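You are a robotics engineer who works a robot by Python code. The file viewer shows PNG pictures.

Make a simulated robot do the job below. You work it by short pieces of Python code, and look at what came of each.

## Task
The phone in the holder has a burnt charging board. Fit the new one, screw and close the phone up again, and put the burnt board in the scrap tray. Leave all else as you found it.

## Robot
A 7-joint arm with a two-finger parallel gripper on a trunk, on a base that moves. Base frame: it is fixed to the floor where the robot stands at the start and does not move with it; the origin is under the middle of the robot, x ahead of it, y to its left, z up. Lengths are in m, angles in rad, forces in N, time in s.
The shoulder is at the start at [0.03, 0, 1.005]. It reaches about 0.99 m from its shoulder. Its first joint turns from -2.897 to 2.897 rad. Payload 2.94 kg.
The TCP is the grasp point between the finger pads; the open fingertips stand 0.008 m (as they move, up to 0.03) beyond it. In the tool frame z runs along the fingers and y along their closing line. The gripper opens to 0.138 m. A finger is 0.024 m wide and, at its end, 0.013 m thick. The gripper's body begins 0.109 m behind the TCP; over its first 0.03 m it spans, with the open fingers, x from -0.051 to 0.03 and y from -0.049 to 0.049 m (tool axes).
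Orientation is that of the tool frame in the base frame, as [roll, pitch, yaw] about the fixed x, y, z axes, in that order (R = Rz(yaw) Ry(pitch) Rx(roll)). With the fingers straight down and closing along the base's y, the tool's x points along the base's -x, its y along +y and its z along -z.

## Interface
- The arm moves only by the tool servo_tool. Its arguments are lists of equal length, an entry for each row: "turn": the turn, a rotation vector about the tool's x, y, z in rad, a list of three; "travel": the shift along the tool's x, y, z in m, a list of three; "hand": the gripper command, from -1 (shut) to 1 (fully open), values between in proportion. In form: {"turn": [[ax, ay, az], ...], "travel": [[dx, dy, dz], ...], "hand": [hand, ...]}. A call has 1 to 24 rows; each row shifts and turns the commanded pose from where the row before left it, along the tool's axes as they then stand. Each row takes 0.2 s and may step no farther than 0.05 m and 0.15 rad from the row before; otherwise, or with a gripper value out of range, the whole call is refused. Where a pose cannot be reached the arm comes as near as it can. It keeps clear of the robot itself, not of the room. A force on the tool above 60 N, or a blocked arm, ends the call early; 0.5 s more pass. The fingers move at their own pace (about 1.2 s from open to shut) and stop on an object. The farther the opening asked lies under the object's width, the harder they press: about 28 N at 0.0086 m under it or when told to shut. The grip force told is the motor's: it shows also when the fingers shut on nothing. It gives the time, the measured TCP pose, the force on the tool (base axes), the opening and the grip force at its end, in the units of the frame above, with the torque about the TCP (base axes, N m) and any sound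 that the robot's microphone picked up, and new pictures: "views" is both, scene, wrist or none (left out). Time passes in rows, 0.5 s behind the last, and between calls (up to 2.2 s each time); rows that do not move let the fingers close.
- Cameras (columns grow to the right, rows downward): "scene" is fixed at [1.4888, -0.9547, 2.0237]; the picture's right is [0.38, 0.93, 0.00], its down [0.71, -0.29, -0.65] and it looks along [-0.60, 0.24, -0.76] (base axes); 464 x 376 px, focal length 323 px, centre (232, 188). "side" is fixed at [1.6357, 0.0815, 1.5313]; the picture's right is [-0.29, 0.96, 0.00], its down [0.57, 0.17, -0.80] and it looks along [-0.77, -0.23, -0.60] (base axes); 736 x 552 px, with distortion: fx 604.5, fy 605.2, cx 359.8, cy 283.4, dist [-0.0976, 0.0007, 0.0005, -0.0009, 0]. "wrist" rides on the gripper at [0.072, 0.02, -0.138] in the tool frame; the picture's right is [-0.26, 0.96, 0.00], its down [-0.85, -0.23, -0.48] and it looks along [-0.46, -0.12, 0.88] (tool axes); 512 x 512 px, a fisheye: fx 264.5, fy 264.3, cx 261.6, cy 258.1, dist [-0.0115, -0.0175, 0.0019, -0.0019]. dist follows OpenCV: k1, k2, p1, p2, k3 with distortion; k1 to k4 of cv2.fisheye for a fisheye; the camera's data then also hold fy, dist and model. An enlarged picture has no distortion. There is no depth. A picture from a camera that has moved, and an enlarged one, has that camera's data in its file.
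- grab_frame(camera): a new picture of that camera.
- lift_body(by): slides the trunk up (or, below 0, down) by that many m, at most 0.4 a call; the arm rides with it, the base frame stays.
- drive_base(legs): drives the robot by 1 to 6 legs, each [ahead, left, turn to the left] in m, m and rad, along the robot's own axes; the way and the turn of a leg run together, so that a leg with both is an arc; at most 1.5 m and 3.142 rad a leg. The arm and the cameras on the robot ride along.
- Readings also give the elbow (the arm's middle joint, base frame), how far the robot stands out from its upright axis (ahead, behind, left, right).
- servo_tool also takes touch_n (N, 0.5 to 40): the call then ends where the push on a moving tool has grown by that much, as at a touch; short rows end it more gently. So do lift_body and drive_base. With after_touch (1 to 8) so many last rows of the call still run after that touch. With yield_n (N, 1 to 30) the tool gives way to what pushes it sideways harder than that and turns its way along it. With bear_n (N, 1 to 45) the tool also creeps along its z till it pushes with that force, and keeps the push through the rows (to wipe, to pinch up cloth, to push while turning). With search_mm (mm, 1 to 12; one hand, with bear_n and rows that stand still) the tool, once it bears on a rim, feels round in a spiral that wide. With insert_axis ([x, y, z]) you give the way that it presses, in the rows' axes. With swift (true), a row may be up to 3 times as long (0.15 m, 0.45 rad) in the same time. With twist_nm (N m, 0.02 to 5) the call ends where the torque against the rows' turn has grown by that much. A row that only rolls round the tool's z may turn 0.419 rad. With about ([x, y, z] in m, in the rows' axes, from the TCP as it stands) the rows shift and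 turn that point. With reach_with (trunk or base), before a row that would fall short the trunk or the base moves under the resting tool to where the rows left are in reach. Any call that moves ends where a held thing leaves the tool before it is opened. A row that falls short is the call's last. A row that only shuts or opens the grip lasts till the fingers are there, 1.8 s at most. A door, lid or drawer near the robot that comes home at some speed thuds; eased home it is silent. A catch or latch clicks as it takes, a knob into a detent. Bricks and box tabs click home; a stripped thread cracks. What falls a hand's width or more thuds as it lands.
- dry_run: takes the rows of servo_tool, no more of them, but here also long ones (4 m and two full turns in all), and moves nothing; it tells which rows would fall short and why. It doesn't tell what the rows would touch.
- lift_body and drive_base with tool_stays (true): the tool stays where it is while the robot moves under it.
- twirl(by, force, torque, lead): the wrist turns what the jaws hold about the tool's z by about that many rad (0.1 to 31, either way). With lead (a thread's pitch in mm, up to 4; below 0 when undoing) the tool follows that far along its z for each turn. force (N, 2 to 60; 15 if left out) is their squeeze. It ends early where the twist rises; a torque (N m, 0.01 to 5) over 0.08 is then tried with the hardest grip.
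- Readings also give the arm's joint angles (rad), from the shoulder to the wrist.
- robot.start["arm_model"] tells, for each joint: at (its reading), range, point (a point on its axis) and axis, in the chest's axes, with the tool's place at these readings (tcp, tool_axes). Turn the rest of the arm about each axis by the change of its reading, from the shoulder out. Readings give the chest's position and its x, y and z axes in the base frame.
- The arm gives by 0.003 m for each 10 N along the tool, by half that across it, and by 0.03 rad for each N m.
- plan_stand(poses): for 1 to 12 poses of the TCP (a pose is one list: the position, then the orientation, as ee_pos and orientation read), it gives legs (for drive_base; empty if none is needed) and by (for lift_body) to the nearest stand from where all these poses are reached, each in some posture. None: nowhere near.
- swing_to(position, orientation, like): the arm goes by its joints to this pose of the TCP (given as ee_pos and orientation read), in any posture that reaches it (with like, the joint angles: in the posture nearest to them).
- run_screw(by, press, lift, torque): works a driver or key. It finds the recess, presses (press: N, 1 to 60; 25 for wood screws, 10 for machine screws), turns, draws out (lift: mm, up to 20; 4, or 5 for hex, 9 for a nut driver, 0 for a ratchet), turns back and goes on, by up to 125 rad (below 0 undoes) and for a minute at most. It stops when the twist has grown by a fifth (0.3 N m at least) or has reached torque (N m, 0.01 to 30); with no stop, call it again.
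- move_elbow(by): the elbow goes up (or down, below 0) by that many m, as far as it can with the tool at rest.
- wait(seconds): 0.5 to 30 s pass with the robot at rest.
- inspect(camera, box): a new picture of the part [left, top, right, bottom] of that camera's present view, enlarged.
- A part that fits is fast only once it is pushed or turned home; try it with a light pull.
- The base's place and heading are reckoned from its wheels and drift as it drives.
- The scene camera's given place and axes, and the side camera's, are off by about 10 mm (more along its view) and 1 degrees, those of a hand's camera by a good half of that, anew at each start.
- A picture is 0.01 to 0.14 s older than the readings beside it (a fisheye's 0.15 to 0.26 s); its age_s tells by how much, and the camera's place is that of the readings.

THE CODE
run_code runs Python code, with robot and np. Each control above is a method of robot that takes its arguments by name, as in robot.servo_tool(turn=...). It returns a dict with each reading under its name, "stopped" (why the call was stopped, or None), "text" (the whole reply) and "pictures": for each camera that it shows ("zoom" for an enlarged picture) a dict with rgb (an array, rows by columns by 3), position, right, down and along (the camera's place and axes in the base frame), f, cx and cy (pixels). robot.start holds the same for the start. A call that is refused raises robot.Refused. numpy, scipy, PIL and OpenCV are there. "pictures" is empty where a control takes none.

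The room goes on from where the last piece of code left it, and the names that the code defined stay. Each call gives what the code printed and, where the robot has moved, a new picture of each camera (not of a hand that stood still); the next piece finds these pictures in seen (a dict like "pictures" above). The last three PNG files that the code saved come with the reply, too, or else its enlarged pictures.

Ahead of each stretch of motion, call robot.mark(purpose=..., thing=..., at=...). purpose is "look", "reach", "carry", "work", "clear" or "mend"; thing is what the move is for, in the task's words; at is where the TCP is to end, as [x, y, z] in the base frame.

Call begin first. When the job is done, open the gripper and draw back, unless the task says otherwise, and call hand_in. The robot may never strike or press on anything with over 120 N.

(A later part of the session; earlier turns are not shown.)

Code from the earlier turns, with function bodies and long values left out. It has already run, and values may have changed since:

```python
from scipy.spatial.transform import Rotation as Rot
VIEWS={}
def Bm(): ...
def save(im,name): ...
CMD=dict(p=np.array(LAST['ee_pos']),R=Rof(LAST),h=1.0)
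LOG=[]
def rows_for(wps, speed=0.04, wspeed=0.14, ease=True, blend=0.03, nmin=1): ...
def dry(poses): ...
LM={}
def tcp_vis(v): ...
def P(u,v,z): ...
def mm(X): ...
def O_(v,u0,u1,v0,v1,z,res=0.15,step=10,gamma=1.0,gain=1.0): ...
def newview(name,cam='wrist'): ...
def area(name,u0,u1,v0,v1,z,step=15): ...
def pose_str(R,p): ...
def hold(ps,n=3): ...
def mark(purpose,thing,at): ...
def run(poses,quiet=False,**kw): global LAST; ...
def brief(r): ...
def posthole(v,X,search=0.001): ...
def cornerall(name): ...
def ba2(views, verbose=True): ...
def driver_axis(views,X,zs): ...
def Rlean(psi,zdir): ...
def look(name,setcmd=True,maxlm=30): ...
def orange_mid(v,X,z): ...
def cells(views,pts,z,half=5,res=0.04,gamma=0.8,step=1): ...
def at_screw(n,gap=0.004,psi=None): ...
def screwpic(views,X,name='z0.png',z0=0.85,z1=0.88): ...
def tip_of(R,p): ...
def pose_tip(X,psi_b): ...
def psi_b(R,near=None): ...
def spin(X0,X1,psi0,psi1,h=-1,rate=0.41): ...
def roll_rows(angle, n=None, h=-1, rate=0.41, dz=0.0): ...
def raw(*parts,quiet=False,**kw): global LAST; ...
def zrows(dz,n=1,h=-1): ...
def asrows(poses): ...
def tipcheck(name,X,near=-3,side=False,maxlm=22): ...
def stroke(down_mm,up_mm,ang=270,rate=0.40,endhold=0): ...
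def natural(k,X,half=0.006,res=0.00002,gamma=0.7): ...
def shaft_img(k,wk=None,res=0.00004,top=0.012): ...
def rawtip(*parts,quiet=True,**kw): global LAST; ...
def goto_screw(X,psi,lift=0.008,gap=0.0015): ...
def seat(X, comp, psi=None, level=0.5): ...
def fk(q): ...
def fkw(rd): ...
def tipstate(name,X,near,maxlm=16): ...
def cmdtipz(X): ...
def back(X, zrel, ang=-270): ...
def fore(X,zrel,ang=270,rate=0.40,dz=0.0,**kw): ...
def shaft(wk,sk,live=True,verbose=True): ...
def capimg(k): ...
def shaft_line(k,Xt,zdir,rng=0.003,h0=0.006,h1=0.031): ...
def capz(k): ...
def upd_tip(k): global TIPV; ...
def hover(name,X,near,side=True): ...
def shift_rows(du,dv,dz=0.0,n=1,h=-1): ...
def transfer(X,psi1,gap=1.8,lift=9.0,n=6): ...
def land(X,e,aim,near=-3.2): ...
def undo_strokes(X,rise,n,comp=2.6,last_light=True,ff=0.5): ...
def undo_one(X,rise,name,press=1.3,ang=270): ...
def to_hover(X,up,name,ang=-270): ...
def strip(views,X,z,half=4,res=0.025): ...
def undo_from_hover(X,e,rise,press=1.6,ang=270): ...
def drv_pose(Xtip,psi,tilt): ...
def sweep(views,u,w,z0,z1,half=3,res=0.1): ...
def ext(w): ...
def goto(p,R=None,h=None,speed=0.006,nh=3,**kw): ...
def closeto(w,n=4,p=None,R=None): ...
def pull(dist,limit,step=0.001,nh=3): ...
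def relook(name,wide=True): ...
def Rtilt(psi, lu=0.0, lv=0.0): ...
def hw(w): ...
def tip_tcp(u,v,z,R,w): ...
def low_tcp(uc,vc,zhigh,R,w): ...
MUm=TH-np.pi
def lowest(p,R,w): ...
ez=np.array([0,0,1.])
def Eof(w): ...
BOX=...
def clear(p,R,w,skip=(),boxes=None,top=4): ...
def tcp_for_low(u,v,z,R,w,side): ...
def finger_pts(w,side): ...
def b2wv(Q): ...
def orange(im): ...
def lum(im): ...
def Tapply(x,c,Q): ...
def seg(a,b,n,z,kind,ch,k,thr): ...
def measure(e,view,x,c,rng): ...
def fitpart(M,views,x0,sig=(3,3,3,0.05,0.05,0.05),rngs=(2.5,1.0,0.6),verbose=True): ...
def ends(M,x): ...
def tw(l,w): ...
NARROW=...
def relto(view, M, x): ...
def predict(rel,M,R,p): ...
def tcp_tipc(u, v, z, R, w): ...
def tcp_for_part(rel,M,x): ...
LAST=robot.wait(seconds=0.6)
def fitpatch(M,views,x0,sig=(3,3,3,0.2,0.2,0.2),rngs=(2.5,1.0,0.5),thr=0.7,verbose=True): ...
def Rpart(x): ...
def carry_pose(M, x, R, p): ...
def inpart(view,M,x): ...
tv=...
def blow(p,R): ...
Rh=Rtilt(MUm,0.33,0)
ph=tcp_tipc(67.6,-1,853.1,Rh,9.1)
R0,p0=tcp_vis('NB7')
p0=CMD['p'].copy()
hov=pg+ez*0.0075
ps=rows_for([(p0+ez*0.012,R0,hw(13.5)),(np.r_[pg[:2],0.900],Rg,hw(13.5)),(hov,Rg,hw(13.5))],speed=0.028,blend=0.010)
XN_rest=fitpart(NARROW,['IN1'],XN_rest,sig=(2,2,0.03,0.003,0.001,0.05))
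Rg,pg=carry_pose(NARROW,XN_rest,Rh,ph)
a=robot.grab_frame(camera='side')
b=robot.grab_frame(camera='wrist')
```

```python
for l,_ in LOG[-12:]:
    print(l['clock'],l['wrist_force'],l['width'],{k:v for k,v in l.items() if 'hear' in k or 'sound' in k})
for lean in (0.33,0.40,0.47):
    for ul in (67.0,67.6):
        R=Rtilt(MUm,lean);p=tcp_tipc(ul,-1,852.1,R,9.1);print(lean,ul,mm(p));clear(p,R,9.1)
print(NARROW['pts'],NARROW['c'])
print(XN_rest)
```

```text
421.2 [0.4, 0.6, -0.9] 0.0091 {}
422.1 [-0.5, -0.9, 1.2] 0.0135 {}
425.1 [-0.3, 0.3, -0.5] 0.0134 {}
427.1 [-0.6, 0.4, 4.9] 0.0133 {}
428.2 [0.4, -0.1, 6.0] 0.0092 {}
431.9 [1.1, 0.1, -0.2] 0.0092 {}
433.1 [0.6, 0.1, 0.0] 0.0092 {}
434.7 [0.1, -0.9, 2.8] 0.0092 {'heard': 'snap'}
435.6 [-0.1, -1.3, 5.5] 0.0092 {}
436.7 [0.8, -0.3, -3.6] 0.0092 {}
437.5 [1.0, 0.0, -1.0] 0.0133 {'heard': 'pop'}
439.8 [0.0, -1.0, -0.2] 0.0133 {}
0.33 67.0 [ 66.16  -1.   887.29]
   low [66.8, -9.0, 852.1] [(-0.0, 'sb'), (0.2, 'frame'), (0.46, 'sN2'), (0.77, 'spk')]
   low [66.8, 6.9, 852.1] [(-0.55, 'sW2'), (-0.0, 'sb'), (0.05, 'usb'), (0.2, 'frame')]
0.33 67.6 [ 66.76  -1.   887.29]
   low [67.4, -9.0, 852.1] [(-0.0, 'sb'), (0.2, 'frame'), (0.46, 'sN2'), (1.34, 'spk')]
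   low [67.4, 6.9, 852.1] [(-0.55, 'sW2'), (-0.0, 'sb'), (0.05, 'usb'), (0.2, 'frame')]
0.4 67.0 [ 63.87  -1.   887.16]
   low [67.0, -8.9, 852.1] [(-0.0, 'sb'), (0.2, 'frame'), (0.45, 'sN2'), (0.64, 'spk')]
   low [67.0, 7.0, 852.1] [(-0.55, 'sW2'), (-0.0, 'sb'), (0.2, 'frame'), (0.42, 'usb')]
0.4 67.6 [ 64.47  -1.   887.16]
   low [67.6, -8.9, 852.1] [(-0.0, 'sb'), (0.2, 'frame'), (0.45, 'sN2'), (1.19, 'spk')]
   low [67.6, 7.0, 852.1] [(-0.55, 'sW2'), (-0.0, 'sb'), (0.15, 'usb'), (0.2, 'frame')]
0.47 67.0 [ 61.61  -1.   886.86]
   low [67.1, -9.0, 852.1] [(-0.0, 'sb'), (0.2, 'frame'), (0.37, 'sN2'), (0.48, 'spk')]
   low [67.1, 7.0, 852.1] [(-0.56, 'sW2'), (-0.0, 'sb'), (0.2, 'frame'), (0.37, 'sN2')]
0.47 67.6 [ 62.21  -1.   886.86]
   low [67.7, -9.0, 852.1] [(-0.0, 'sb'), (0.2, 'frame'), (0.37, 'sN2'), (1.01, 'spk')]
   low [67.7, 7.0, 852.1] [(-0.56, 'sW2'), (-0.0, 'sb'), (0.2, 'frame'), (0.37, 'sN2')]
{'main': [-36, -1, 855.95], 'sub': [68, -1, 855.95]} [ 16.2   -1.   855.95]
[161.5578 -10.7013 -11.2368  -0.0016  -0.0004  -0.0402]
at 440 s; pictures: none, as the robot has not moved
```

```python
area('IN1',195,255,-35,10,844,step=12)
im=O_('IN1',190,260,-40,15,844.3,res=0.08,step=10,gamma=0.7);save(im if isinstance(im,np.ndarray) else np.array(im),'a.png')
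print({n:mm(l['X']) for n,l in LM.items() if n.startswith('k_s')})
print(XN_rest, Tapply(XN_rest,NARROW['c'],np.array([[70.6,-5.5,855.95],[70.6,3.5,855.95],[-38,-1,855.95]])))
```

```text
{'k_st0': array([175.97,  91.83, 844.27]), 'k_st1': array([182.65, 127.38, 844.26]), 'k_st2': array([175.9 , 127.36, 844.28]), 'k_st3': array([182.75,  91.84, 844.25]), 'k_sub0': array([235.22,  89.8 , 844.28]), 'k_sub1': array([252.89, 139.41, 844.27]), 'k_sub2': array([235.2 , 139.3 , 844.29]), 'k_sub3': array([252.98,  89.81, 844.27]), 'k_sq10': array([161.55, 176.54, 844.26]), 'k_sq11': array([197.15, 212.21, 844.25]), 'k_sq12': array([161.52, 212.  , 844.29]), 'k_sq13': array([197.21, 176.53, 844.24]), 'k_sq20': array([246.23, 176.49, 844.24]), 'k_sq21': array([281.82, 212.27, 844.25]), 'k_sq22': array([246.23, 212.01, 844.26]), 'k_sq23': array([281.91, 176.56, 844.24]), 'k_s10': array([143.54,  29.07, 844.29]), 'k_s11': array([155.26,  40.78, 844.24]), 'k_s20': array([199.34,  30.11, 844.27]), 'k_s21': array([209.06,  39.79, 844.24]), 'k_s30': array([255.17,  31.06, 844.27]), 'k_s31': array([262.89,  38.75, 844.26]), 'k_s40': array([145.77, -13.53, 844.28]), 'k_s41': array([153.  ,  -6.32, 844.25]), 'k_s50': array([200.84, -15.29, 844.28]), 'k_s51': array([207.54,  -4.61, 844.27]), 'k_s60': array([255.39, -13.58, 844.29]), 'k_s61': array([262.64,  -6.35, 844.28])}
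[161.5578 -10.7013 -11.2368  -0.0016  -0.0004  -0.0402] [[231.9331 -18.3834 844.7419]
 [232.2947  -9.3906 844.7276]
 [123.6016  -9.5236 844.6917]]
at 440 s; pictures: a.png
```

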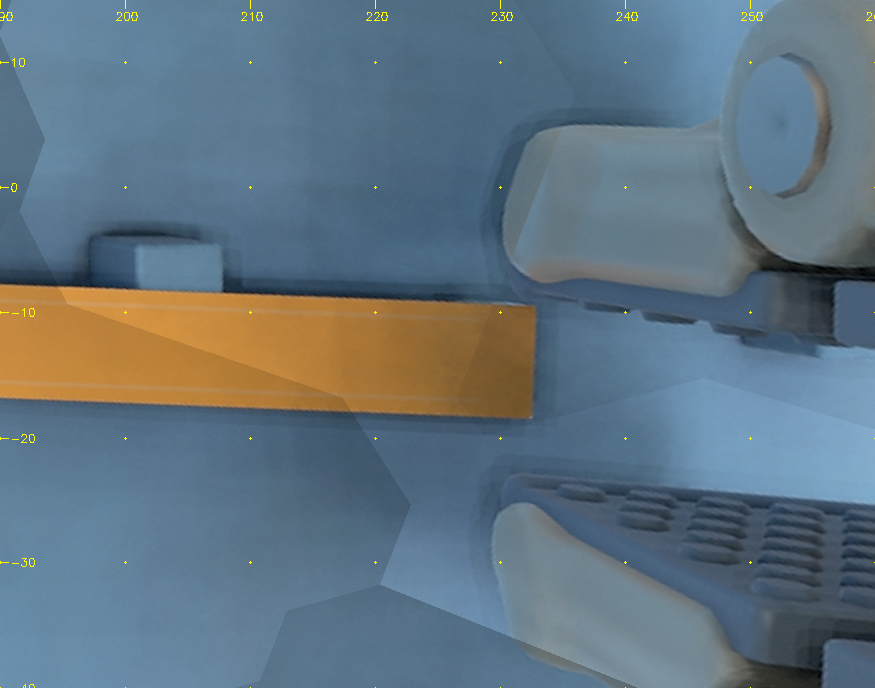

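```python
pg2=pg-np.array([0,0,0.0013])
mark('reach','narrow cable',pg2)
goto(pg2,Rg,speed=0.005,touch_n=4)
look('IN2',setcmd=False)
R,p=tcp_vis('IN2');print(np.round((p-pg2)@Bm()*1000,2))
save(tv('IN2'),'a.png')
```

```text
t 441.4 b [232.7 -12.7 875.3] F [0.0, -0.3, -0.6] T [0.01, 0.01, 0.01] w 0.0139 ff 0.1 q [-0.045, 0.171, -0.183, 2.183, -0.428, 0.792, 1.733] chest z 1.0048 stop 
    mean force : [-0.27, 0.04, -0.1]
   meas-cmd mm [ 4.4   1.01 -0.47] mrad [-1.  -3.6 -1.4]
 pnp IN2 15 rms 1.11 d [-0.68 -1.07  2.49 -3.05  1.37  0.39] sd [0.71 0.8  0.36 0.05 0.05 0.07]
  tcp [229.46 -12.35 875.61] psi 3.1049 lean(u,v) [327.3 -14.4] mrad | vis-cmd [ 1.2   1.33 -0.17] [-0.8 -3.3  2.7]
[ 1.2   1.33 -0.17]
at 441 s; pictures: scene, wrist, side, a.png
```

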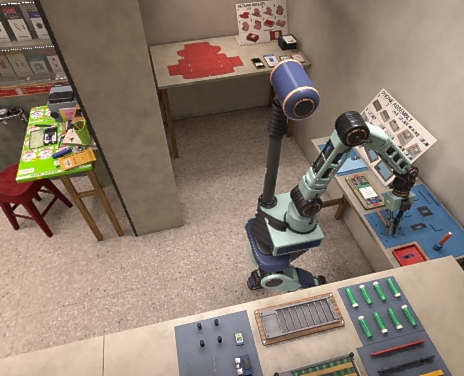

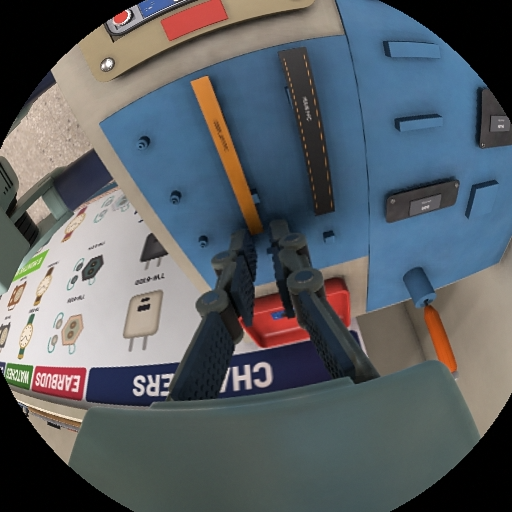

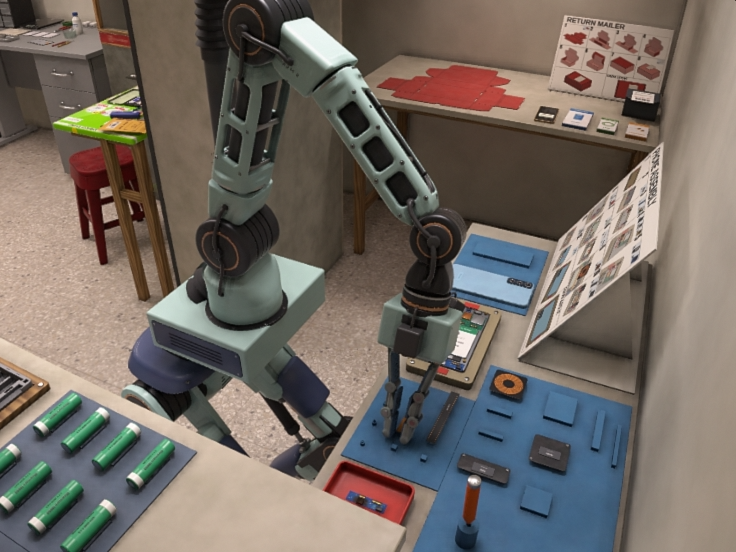

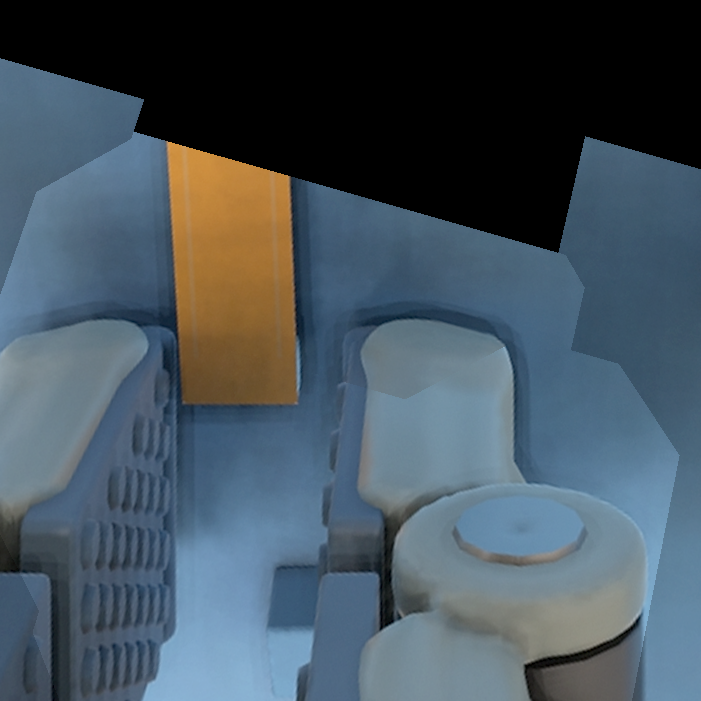

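```python
print(robot.grab_frame(camera='side')['text'][:300])
print(pose_str(CMD['R'],CMD['p']),LAST['clock'])
pc=CMD['p']+Bm()@np.array([-1.3,-1.4,0.1])/1000
run([(pc,CMD['R'],CMD['h'])]*2+[(pc,CMD['R'],hw(3))]*5)
look('IN3',setcmd=False)
area('IN3',122,232,-20,-4,844.7,step=12)
xx=fitpart(NARROW,['IN3'],XN_rest,sig=(2,2,0.3,0.02,0.01,0.05))
print(pose_str(*inpart('IN3',NARROW,xx)[::-1]))
save(tv('IN3'),'a.png')
```

```text
taken
tcp [228.27 -13.68 875.77] psi 3.1019 lean(u,v) [324.1 -14.5] mrad 441.4
t 443.2 b [230.1 -13.6 874.3] F [0.6, 0.8, -0.5] T [-0.02, 0.01, 0.01] w 0.0091 ff 20.4 q [-0.049, 0.169, -0.183, 2.189, -0.429, 0.789, 1.74] chest z 1.0048 stop 
    mean force : [0.08, -0.06, 0.1]
   meas-cmd mm [ 3.11  1.51 -1.57] mrad [-1.  -3.6 -1.4]
 pnp IN3 16 rms 1.12 d [ 1.07 -0.72  3.15 -1.78  1.33  0.23] sd [0.72 0.72 0.36 0.04 0.05 0.07]
  tcp [227.94 -13.32 874.81] psi 3.1049 lean(u,v) [326.9 -14.3] mrad | vis-cmd [ 0.97  1.76 -1.06] [-0.7 -2.9  2.7]
  fit {'IN3': 47} med 0.036 t [161.68 -10.45 -10.58] rot mrad [-27.    0.6 -38.3] sd [0.05 0.04 0.22] [13.6  3.4  0.6]
tcp [ 66.29  -1.75 885.39] psi 3.1338 lean(u,v) [327.3  23.7] mrad
at 443 s; pictures: scene, wrist, side, a.png
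```

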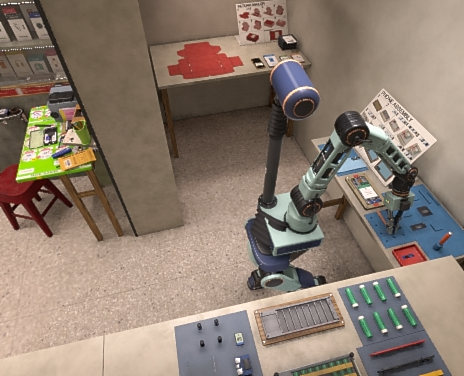

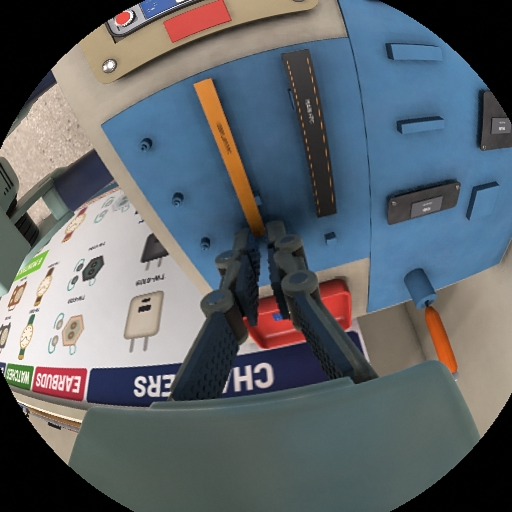

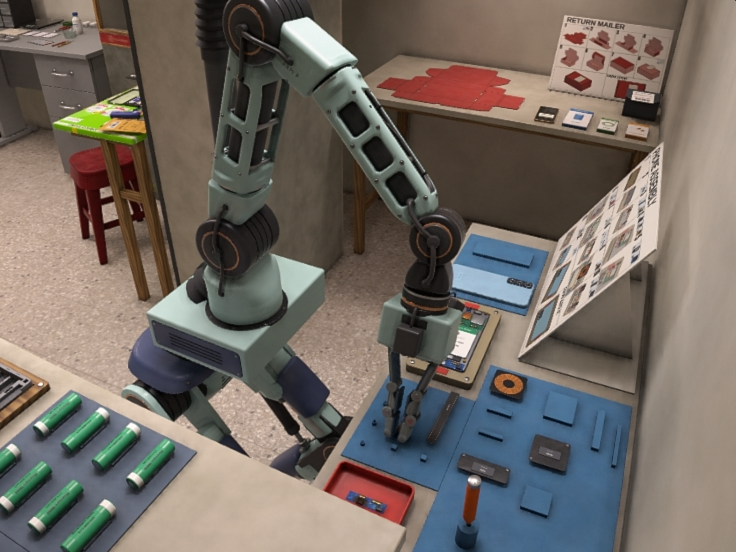

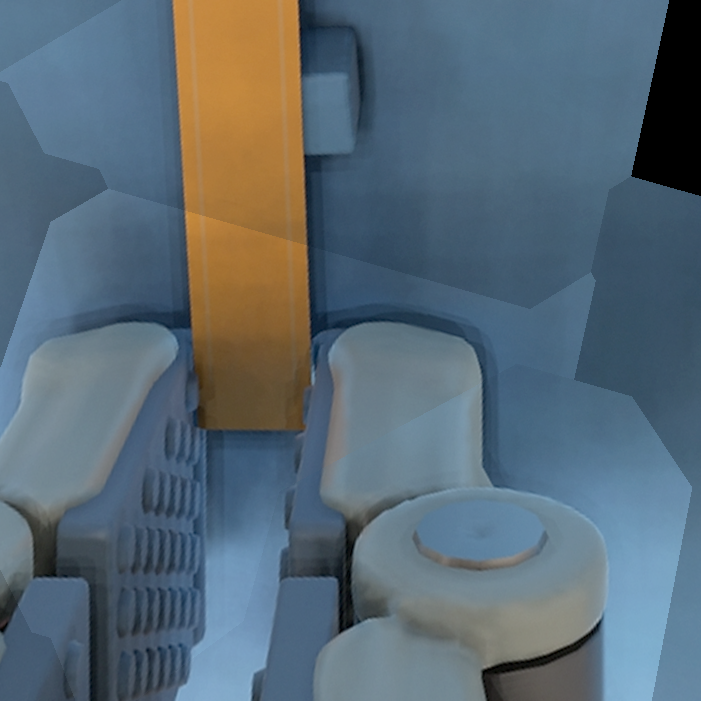

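```python
xx=fitpart(NARROW,['IN3'],XN_rest,sig=(2,2,0.1,0.01,0.003,0.05))
relN=relto('IN3',NARROW,xx)
Rh,ph=tcp_for_part(relN,NARROW,np.array([0.6,0,7.5,0,0,0.]))
print(pose_str(Rh,ph))
R,p=tcp_vis('IN3');CMD.update(p=p,R=R)
mark('carry','narrow cable',ph)
b0=mm(p)
ps=rows_for([(P(b0[0]-3,b0[1],b0[2]+27),R,CMD['h']),(P(mm(ph)[0]+14,mm(ph)[1],b0[2]+27),Rh,CMD['h']),(ph,Rh,CMD['h'])],speed=0.018,blend=0.012)
print(len(ps))
run(hold(ps))
look('IN4');newview('S_IN4','side')
xp=predict(relN,NARROW,*tcp_vis('IN4'));print(np.round(xp,3))
area('IN4',-38,70,-7,5,856+xp[2],step=12);area('S_IN4',-38,70,-7,5,856+xp[2],step=25)
xx=fitpart(NARROW,['IN4','S_IN4'],xp,sig=(2,2,1,0.05,0.03,0.03));ends(NARROW,xx)
```

```text
fit {'IN3': 47} med 0.058 t [161.77 -10.53 -11.04] rot mrad [-15.6  -5.7 -37.3] sd [0.04 0.02 0.09] [8.5 1.5 0.5]
tcp [ 66.98  -1.39 893.06] psi 3.1369 lean(u,v) [321.6  12.5] mrad
12
t 446.3 b [ 68.1  -2.  893.1] F [0.8, 0.3, -0.5] T [-0.01, -0.02, -0.01] w 0.0091 ff 19.9 q [-0.305, 0.168, 0.005, 2.117, -0.386, 0.972, 2.082] chest z 1.0048 stop 
    mean force : [-0.44, 0.11, 0.05]
   meas-cmd mm [ 1.15 -0.62  0.04] mrad [-0.4  2.4 -5.3]
 pnp IN4 27 rms 1.08 d [-1.09 -1.3   0.96 -1.69  1.01 -0.31] sd [0.42 0.38 0.18 0.02 0.04 0.05]
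  tcp [ 66.68  -1.05 893.19] psi 3.1329 lean(u,v) [321.    8.9] mrad | vis-cmd [-0.3   0.34  0.13] [-2.2  0.7 -4.8]
[ 0.278  0.52   7.666 -0.002  0.001 -0.005]
  fit {'IN4': 46, 'S_IN4': 10} med 0.019 t [0.22 0.55 8.02] rot mrad [10.8  7.  -5.9] sd [0.07 0.05 0.36] [15.5  5.3  0.9]
     main [0.23 0.85 8.38]     sub [0.22 0.24 7.65]
at 446 s; pictures: scene, wrist, side, 3661_zoom.png, 3662_zoom.png, 3663_zoom.png
```

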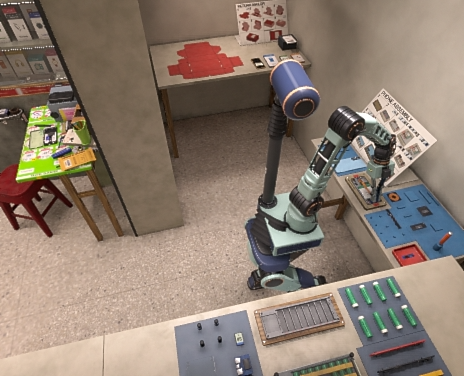

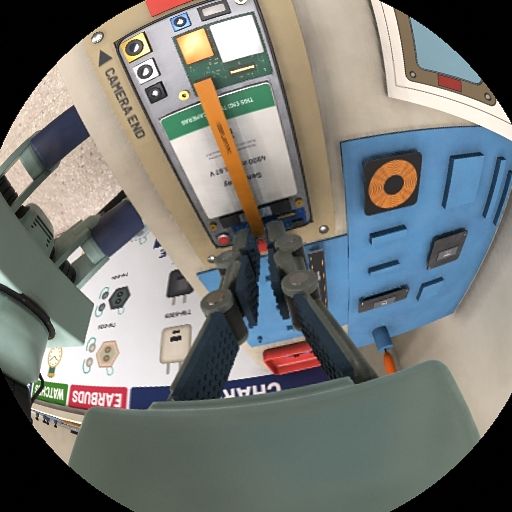

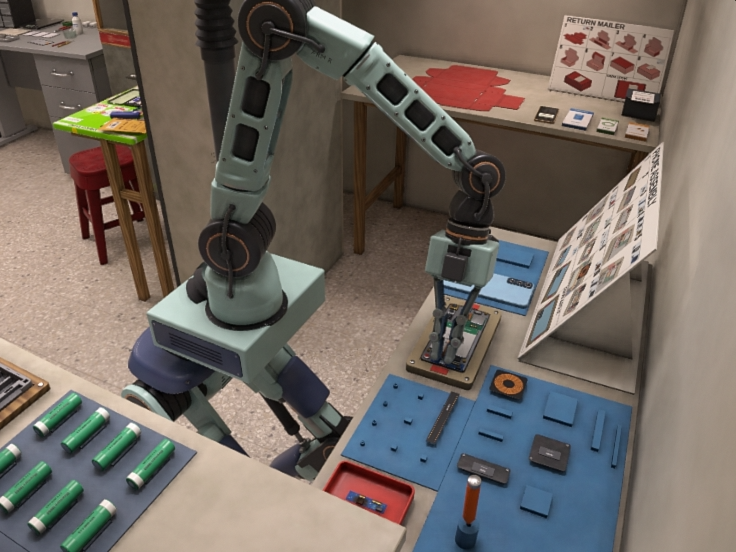

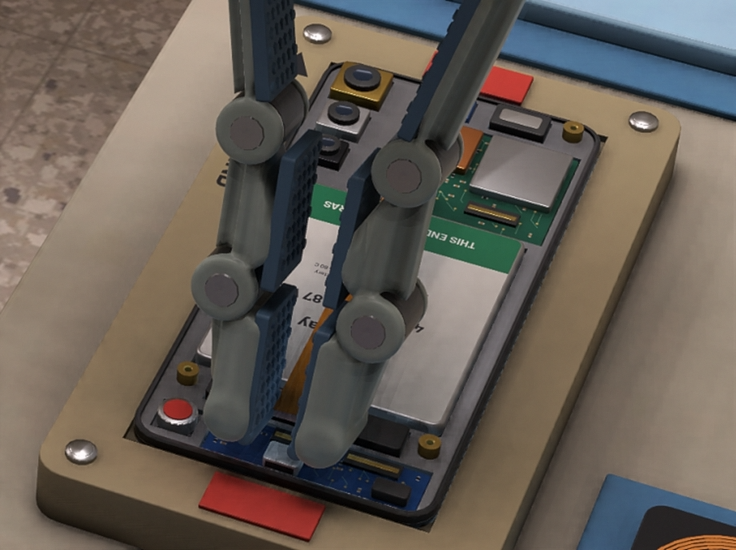

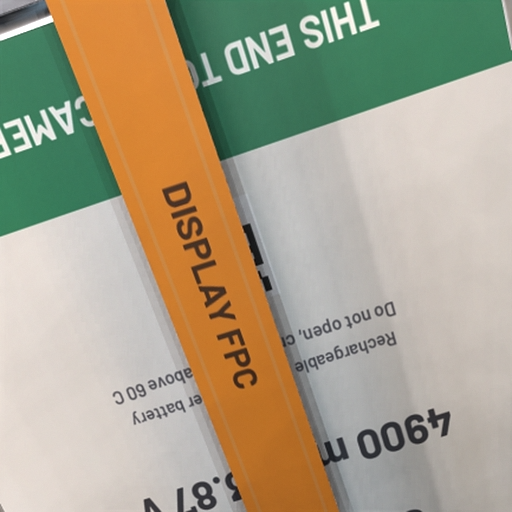

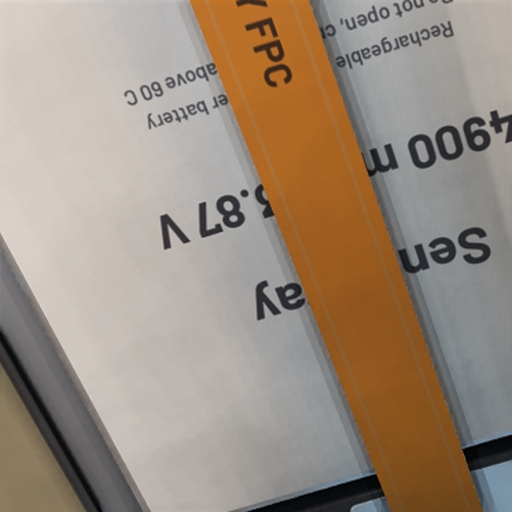

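```python
xx=fitpart(NARROW,['IN4','S_IN4'],xp,sig=(2,2,0.3,0.01,0.006,0.03));ends(NARROW,xx)
relN=relto('IN4',NARROW,xx)
R1=Rot.from_rotvec([0,0,0.006]).as_matrix()@CMD['R']
p1=CMD['p']+Bm()@np.array([-0.1,-0.4,-4.5])/1000
clear(p1,R1,9.1)
mark('carry','narrow cable',p1)
goto(p1,R1,speed=0.004,touch_n=3)
look('IN5',setcmd=False)
xp=predict(relN,NARROW,*tcp_vis('IN5'));print(np.round(xp,3));ends(NARROW,xp)
R,p=tcp_vis('IN5');clear(p,R,9.1)
save(tv('IN5'),'a.png')
```

```text
fit {'IN4': 46, 'S_IN4': 10} med 0.022 t [0.26 0.51 7.75] rot mrad [-0.4  3.  -5.4] sd [0.05 0.03 0.2 ] [8.6 3.  0.6]
     main [0.26 0.79 7.91]     sub [0.26 0.23 7.59]
   low [67.1, -13.8, 853.4] [(1.26, 'sb'), (1.38, 'sN2'), (1.46, 'frame'), (1.48, 'spk')]
   low [67.1, 6.5, 853.6] [(0.78, 'sW2'), (0.96, 'usb'), (1.41, 'sN2'), (1.49, 'sb')]
t 447.7 b [ 69.9  -2.2 890.2] F [0.4, 0.3, -0.4] T [0.0, -0.01, 0.01] w 0.0091 ff 19.5 q [-0.307, 0.166, 0.003, 2.135, -0.398, 0.951, 2.091] chest z 1.0048 stop 
    mean force : [0.2, -0.05, 0.2]
   meas-cmd mm [ 3.3  -0.71  1.51] mrad [ 8.4 -0.3 -0.2]
 pnp IN5 23 rms 1.04 d [ 0.52 -2.24  2.03 -2.13  0.86 -0.46] sd [0.48 0.37 0.19 0.02 0.04 0.05]
  tcp [ 67.5   -2.08 889.72] psi 3.1386 lean(u,v) [322.4  19.8] mrad | vis-cmd [ 0.92 -0.63  1.03] [ 8.5 -1.6  2.6]
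[ 1.125 -0.701  4.201  0.008  0.001  0.003]
     main [ 1.12 -0.87  4.28]     sub [ 1.12 -0.53  4.13]
   low [68.1, -14.1, 854.3] [(2.19, 'sb'), (2.38, 'sN2'), (2.39, 'frame'), (2.73, 'spk')]
   low [68.0, 5.8, 854.7] [(1.46, 'usb'), (1.98, 'sW2'), (2.19, 'sN2'), (2.58, 'sb')]
at 448 s; pictures: scene, wrist, side, a.png
```

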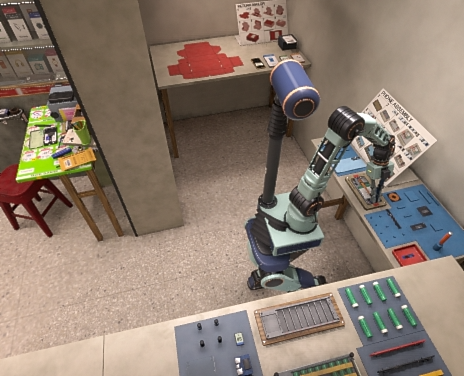

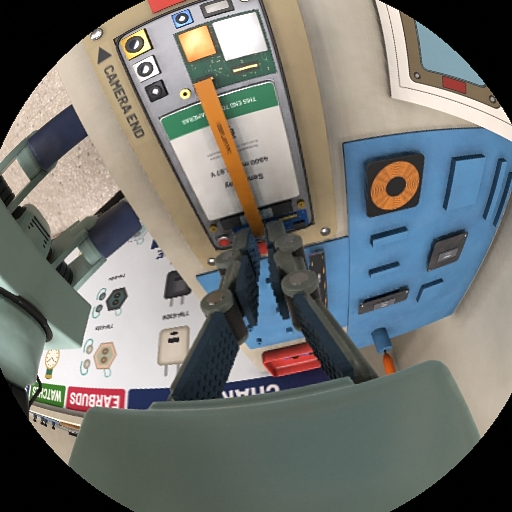

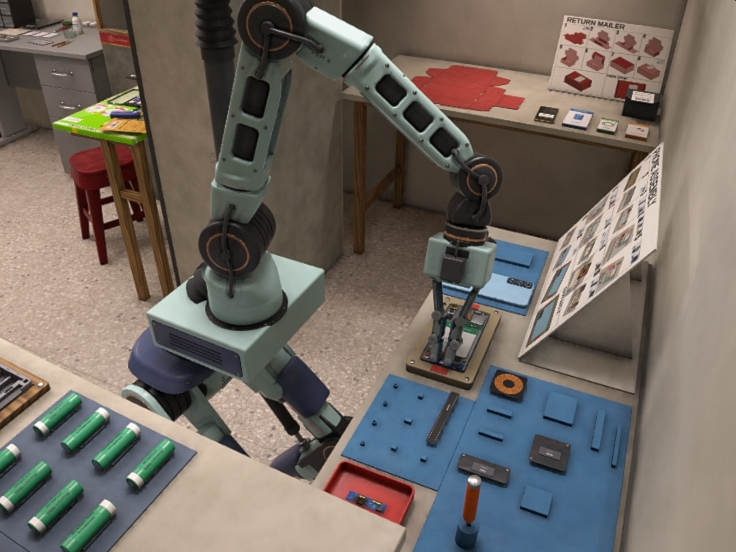

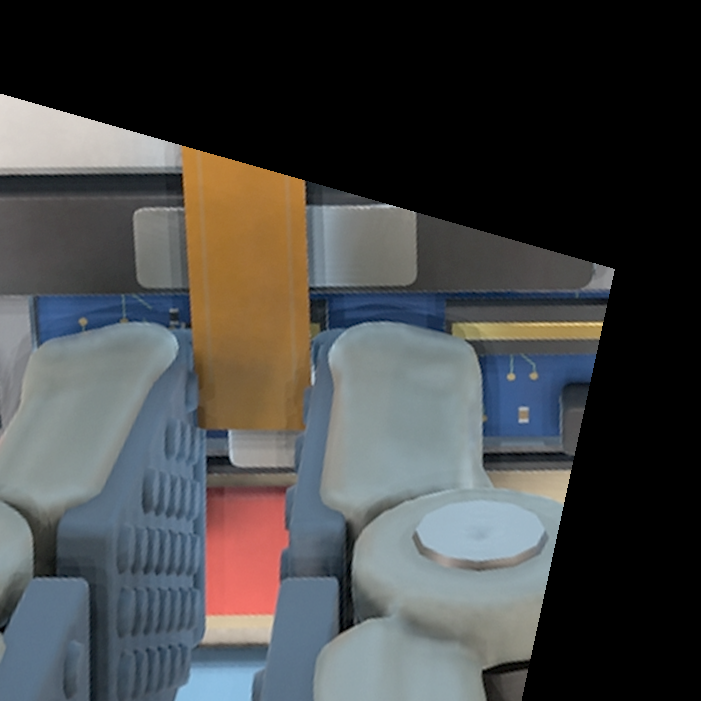

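```python
p0=CMD['p'].copy();R1=CMD['R'];h=CMD['h']
d=lambda a,b,c: Bm()@np.array([a,b,c])/1000
mark('work','new charging board',p0+d(-1,0.6,-3))
ps=[(p0+d(-0.8,0.5,-0.7),R1,h),(p0+d(-1.1,0.7,-1.6),R1,h)]+[(p0+d(-1.1,0.7,-z),R1,h) for z in (2.4,3.2,4.0,4.8,5.6)]
run(ps,touch_n=4)
look('IN6',setcmd=False)
xp=predict(relN,NARROW,*tcp_vis('IN6'));print(np.round(xp,3));ends(NARROW,xp)
R,p=tcp_vis('IN6');clear(p,R,9.1)
save(tv('IN6'),'a.png')
```

```text
t 449.4 b [ 69.1  -2.4 887.9] F [0.1, -0.4, 0.9] T [0.0, 0.0, 0.03] w 0.0091 ff 20.1 q [-0.309, 0.171, 0.005, 2.135, -0.398, 0.948, 2.094] chest z 1.0048 stop stopped in row 6: the force on the tool changed by as much as was asked; the commanded pose now lies on the ro
    heard : snap
   meas-cmd mm [ 2.52 -0.92 -0.79] mrad [ 6.5 -0.3 -0.9]
 pnp IN6 23 rms 1.07 d [ 1.15 -2.14  3.38 -2.12  1.22 -0.29] sd [0.47 0.37 0.19 0.02 0.04 0.05]
  tcp [ 66.34  -1.7  887.81] psi 3.1387 lean(u,v) [322.3  19.3] mrad | vis-cmd [-0.24 -0.25 -0.88] [ 8.  -1.5  2.6]
[-0.035 -0.335  2.29   0.008  0.002  0.003]
     main [-0.04 -0.5   2.37]     sub [-0.04 -0.17  2.21]
   low [67.0, -13.8, 852.4] [(0.28, 'sb'), (0.48, 'frame'), (0.72, 'sN2'), (1.01, 'spk')]
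   low [66.9, 6.1, 852.8] [(0.04, 'sW2'), (0.44, 'usb'), (0.67, 'sb'), (0.83, 'sN2')]
at 449 s; pictures: scene, wrist, side, a.png
```

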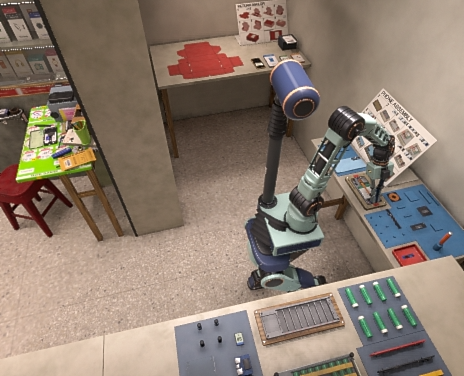

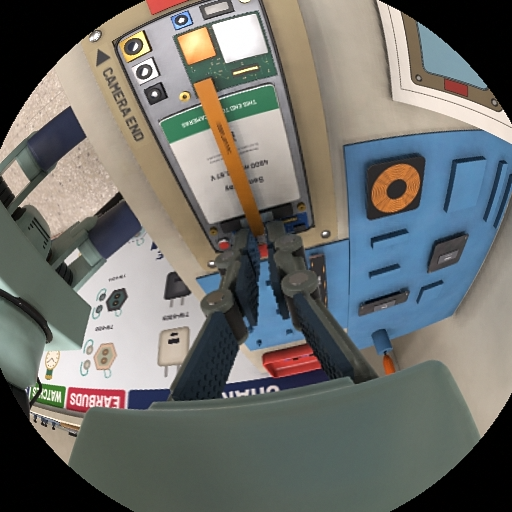

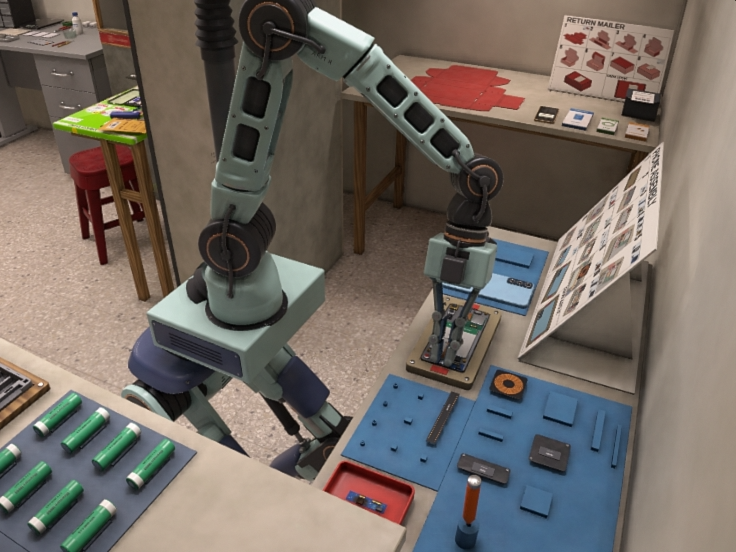

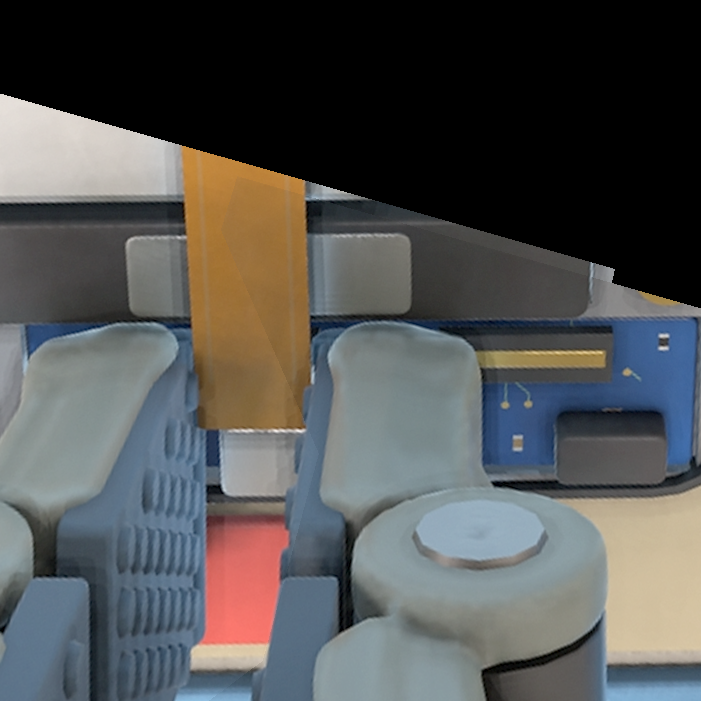

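```python
area('IN6',-38,70,-7,5,858,step=12)
xx=fitpart(NARROW,['IN6'],xp,sig=(2,2,1.5,0.01,0.02,0.03));ends(NARROW,xx)
p0=CMD['p'].copy();R1=CMD['R']
mark('clear','narrow cable',p0+d(0,0,5))
run([(p0+d(0,0.1,0.1),R1,hw(12.6))]*3+[(p0+d(0.2,0.2,2.2),R1,hw(12.6)),(p0+d(0.4,0.3,4.4),R1,hw(12.6))]+[(p0+d(0.5,0.3,5.2),R1,hw(12.6))]*4)
look('IN7')
area('IN7',-38,70,-7,5,856,step=12)
xx=fitpart(NARROW,['IN7'],np.zeros(6),sig=(2,2,0.3,0.02,0.005,0.03));ends(NARROW,xx)
clear(CMD['p'],CMD['R'],12.6)
save(tv('IN7'),'a.png')
```

```text
fit {'IN6': 47} med 0.024 t [-0.21 -0.19  3.23] rot mrad [ 5.7 16.5  1.4] sd [0.07 0.04 0.34] [8.7 5.1 0.8]
     main [-0.2  -0.27  4.09]     sub [-0.22 -0.12  2.38]
t 451.3 b [ 68.5  -2.3 893.5] F [0.7, 0.6, 0.5] T [0.0, 0.01, -0.02] w 0.0121 ff 0.0 q [-0.307, 0.161, 0.003, 2.129, -0.394, 0.96, 2.086] chest z 1.0048 stop 
    mean force : [-0.1, 0.15, 0.14]
   meas-cmd mm [ 1.4  -1.12 -0.39] mrad [ 6.5 -0.3 -0.9]
 pnp IN7 25 rms 1.10 d [ 0.47 -1.97  2.75 -0.85  0.86 -0.39] sd [0.45 0.38 0.18 0.02 0.04 0.05]
  tcp [ 67.47  -1.73 892.61] psi 3.1386 lean(u,v) [322.1  19. ] mrad | vis-cmd [ 0.4  -0.59 -1.28] [ 7.8 -1.3  2.3]
  fit {'IN7': 48} med 0.037 t [-0.03 -0.21  0.94] rot mrad [-22.8  -6.8  -1.4] sd [0.04 0.03 0.2 ] [13.4  3.1  0.6]
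     main [-0.03 -0.14  0.59]     sub [-0.03 -0.27  1.3 ]
   low [68.2, -15.6, 856.8] [(3.98, 'spk'), (4.67, 'sb'), (4.87, 'frame'), (5.24, 'sN2')]
   low [68.1, 7.8, 857.2] [(4.22, 'spk'), (4.31, 'sW2'), (4.52, 'usb'), (5.12, 'sb')]
at 451 s; pictures: scene, wrist, side, a.png
```

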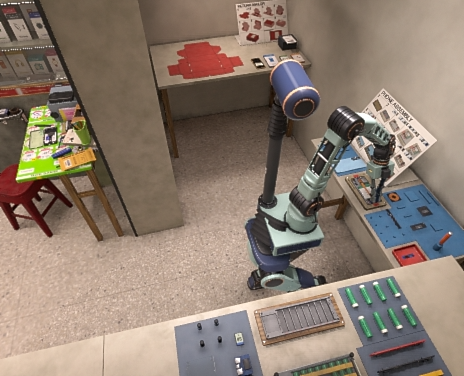

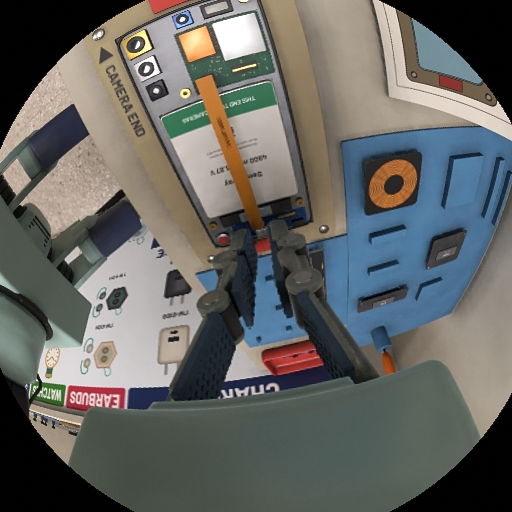

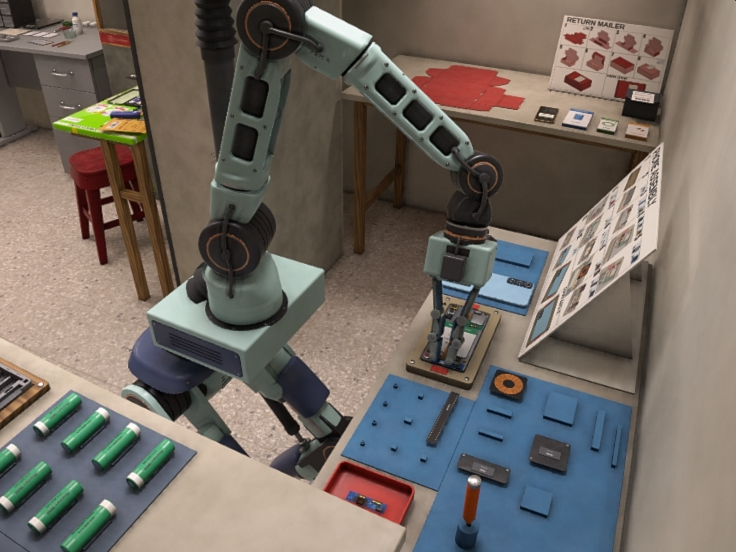

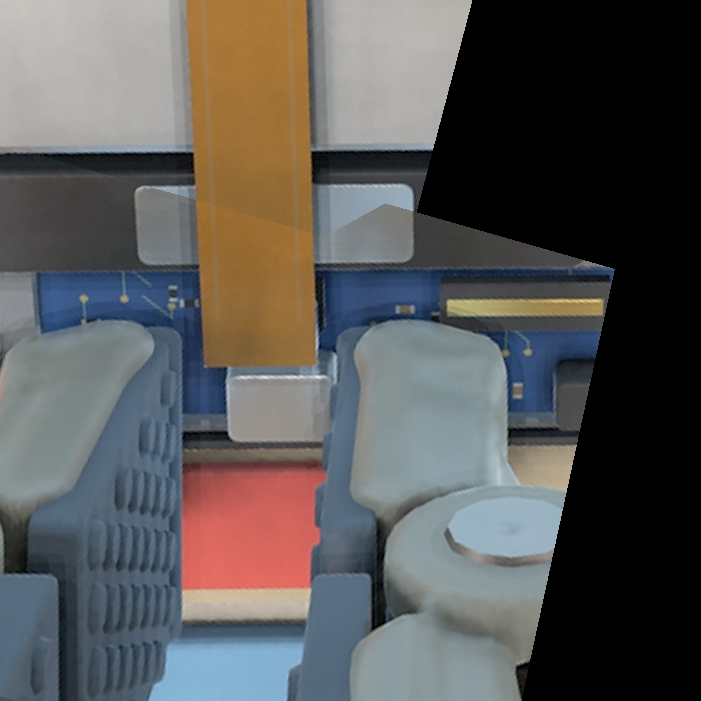

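```python
newview('S_IN7','side');area('S_IN7',-38,70,-7,5,856,step=25)
xx=fitpart(NARROW,['IN7','S_IN7'],np.zeros(6),sig=(2,2,1,0.02,0.02,0.03));ends(NARROW,xx)
p0=CMD['p'].copy();R1=CMD['R']
mark('work','narrow cable',p0+d(-0.6,0.7,-1.5))
run([(p0+d(-0.4,0.4,0.6),R1,hw(6)),(p0+d(-0.8,0.8,0.8),R1,hw(0.8)),(p0+d(-0.8,0.8,0.8),R1,hw(0.8))],quiet=True)
run([(p0+d(-0.8,0.8,0.8-z),R1,hw(0.8)) for z in np.arange(0.8,6.5,0.8)],touch_n=4.5)
look('IN8',setcmd=False)
area('IN8',-38,64,-7,5,856,step=12)
xx=fitpart(NARROW,['IN8'],np.zeros(6),sig=(2,2,0.3,0.02,0.005,0.03));ends(NARROW,xx)
R,p=tcp_vis('IN8');clear(p,R,LAST['width']*1000)
save(tv('IN8'),'a.png')
```

```text
fit {'IN7': 47, 'S_IN7': 11} med 0.033 t [-0.07 -0.16  1.34] rot mrad [-18.5  -0.1  -2.1] sd [0.06 0.04 0.32] [13.7  5.1  0.7]
     main [-0.07 -0.05  1.34]     sub [-0.07 -0.27  1.35]
t 454.8 b [ 68.8  -2.4 889. ] F [-0.9, 0.4, 1.4] T [0.02, 0.02, 0.02] w 0.0001 ff 21.4 q [-0.309, 0.168, 0.005, 2.129, -0.396, 0.955, 2.091] chest z 1.0048 stop stopped in row 8: the force on the tool changed by as much as was asked; the commanded pose now lies on the ro
   meas-cmd mm [ 2.13 -1.48  0.  ] mrad [ 0.5  1.  -2.6]
 pnp IN8 24 rms 1.15 d [ 0.18 -1.19  1.96 -2.73  1.86  0.29] sd [0.45 0.38 0.18 0.02 0.04 0.05]
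  tcp [ 66.17  -1.16 889.98] psi 3.1386 lean(u,v) [321.8  19.9] mrad | vis-cmd [-0.5  -0.22  0.98] [0.8 0.3 0.3]
  fit {'IN8': 41} med 0.027 t [-0.33 -0.08  0.46] rot mrad [-27.7   2.6   6.5] sd [0.05 0.03 0.26] [17.7  4.8  0.8]
     main [-0.33 -0.42  0.6 ]     sub [-0.33  0.26  0.32]
   low [66.4, -8.7, 855.8] [(1.96, 'spk'), (2.81, 'usb'), (2.89, 'sN2'), (3.73, 'sb')]
   low [66.3, 2.2, 856.1] [(2.07, 'spk'), (2.95, 'usb'), (3.05, 'sN2'), (3.95, 'sb')]
at 455 s; pictures: scene, wrist, side, a.png
```

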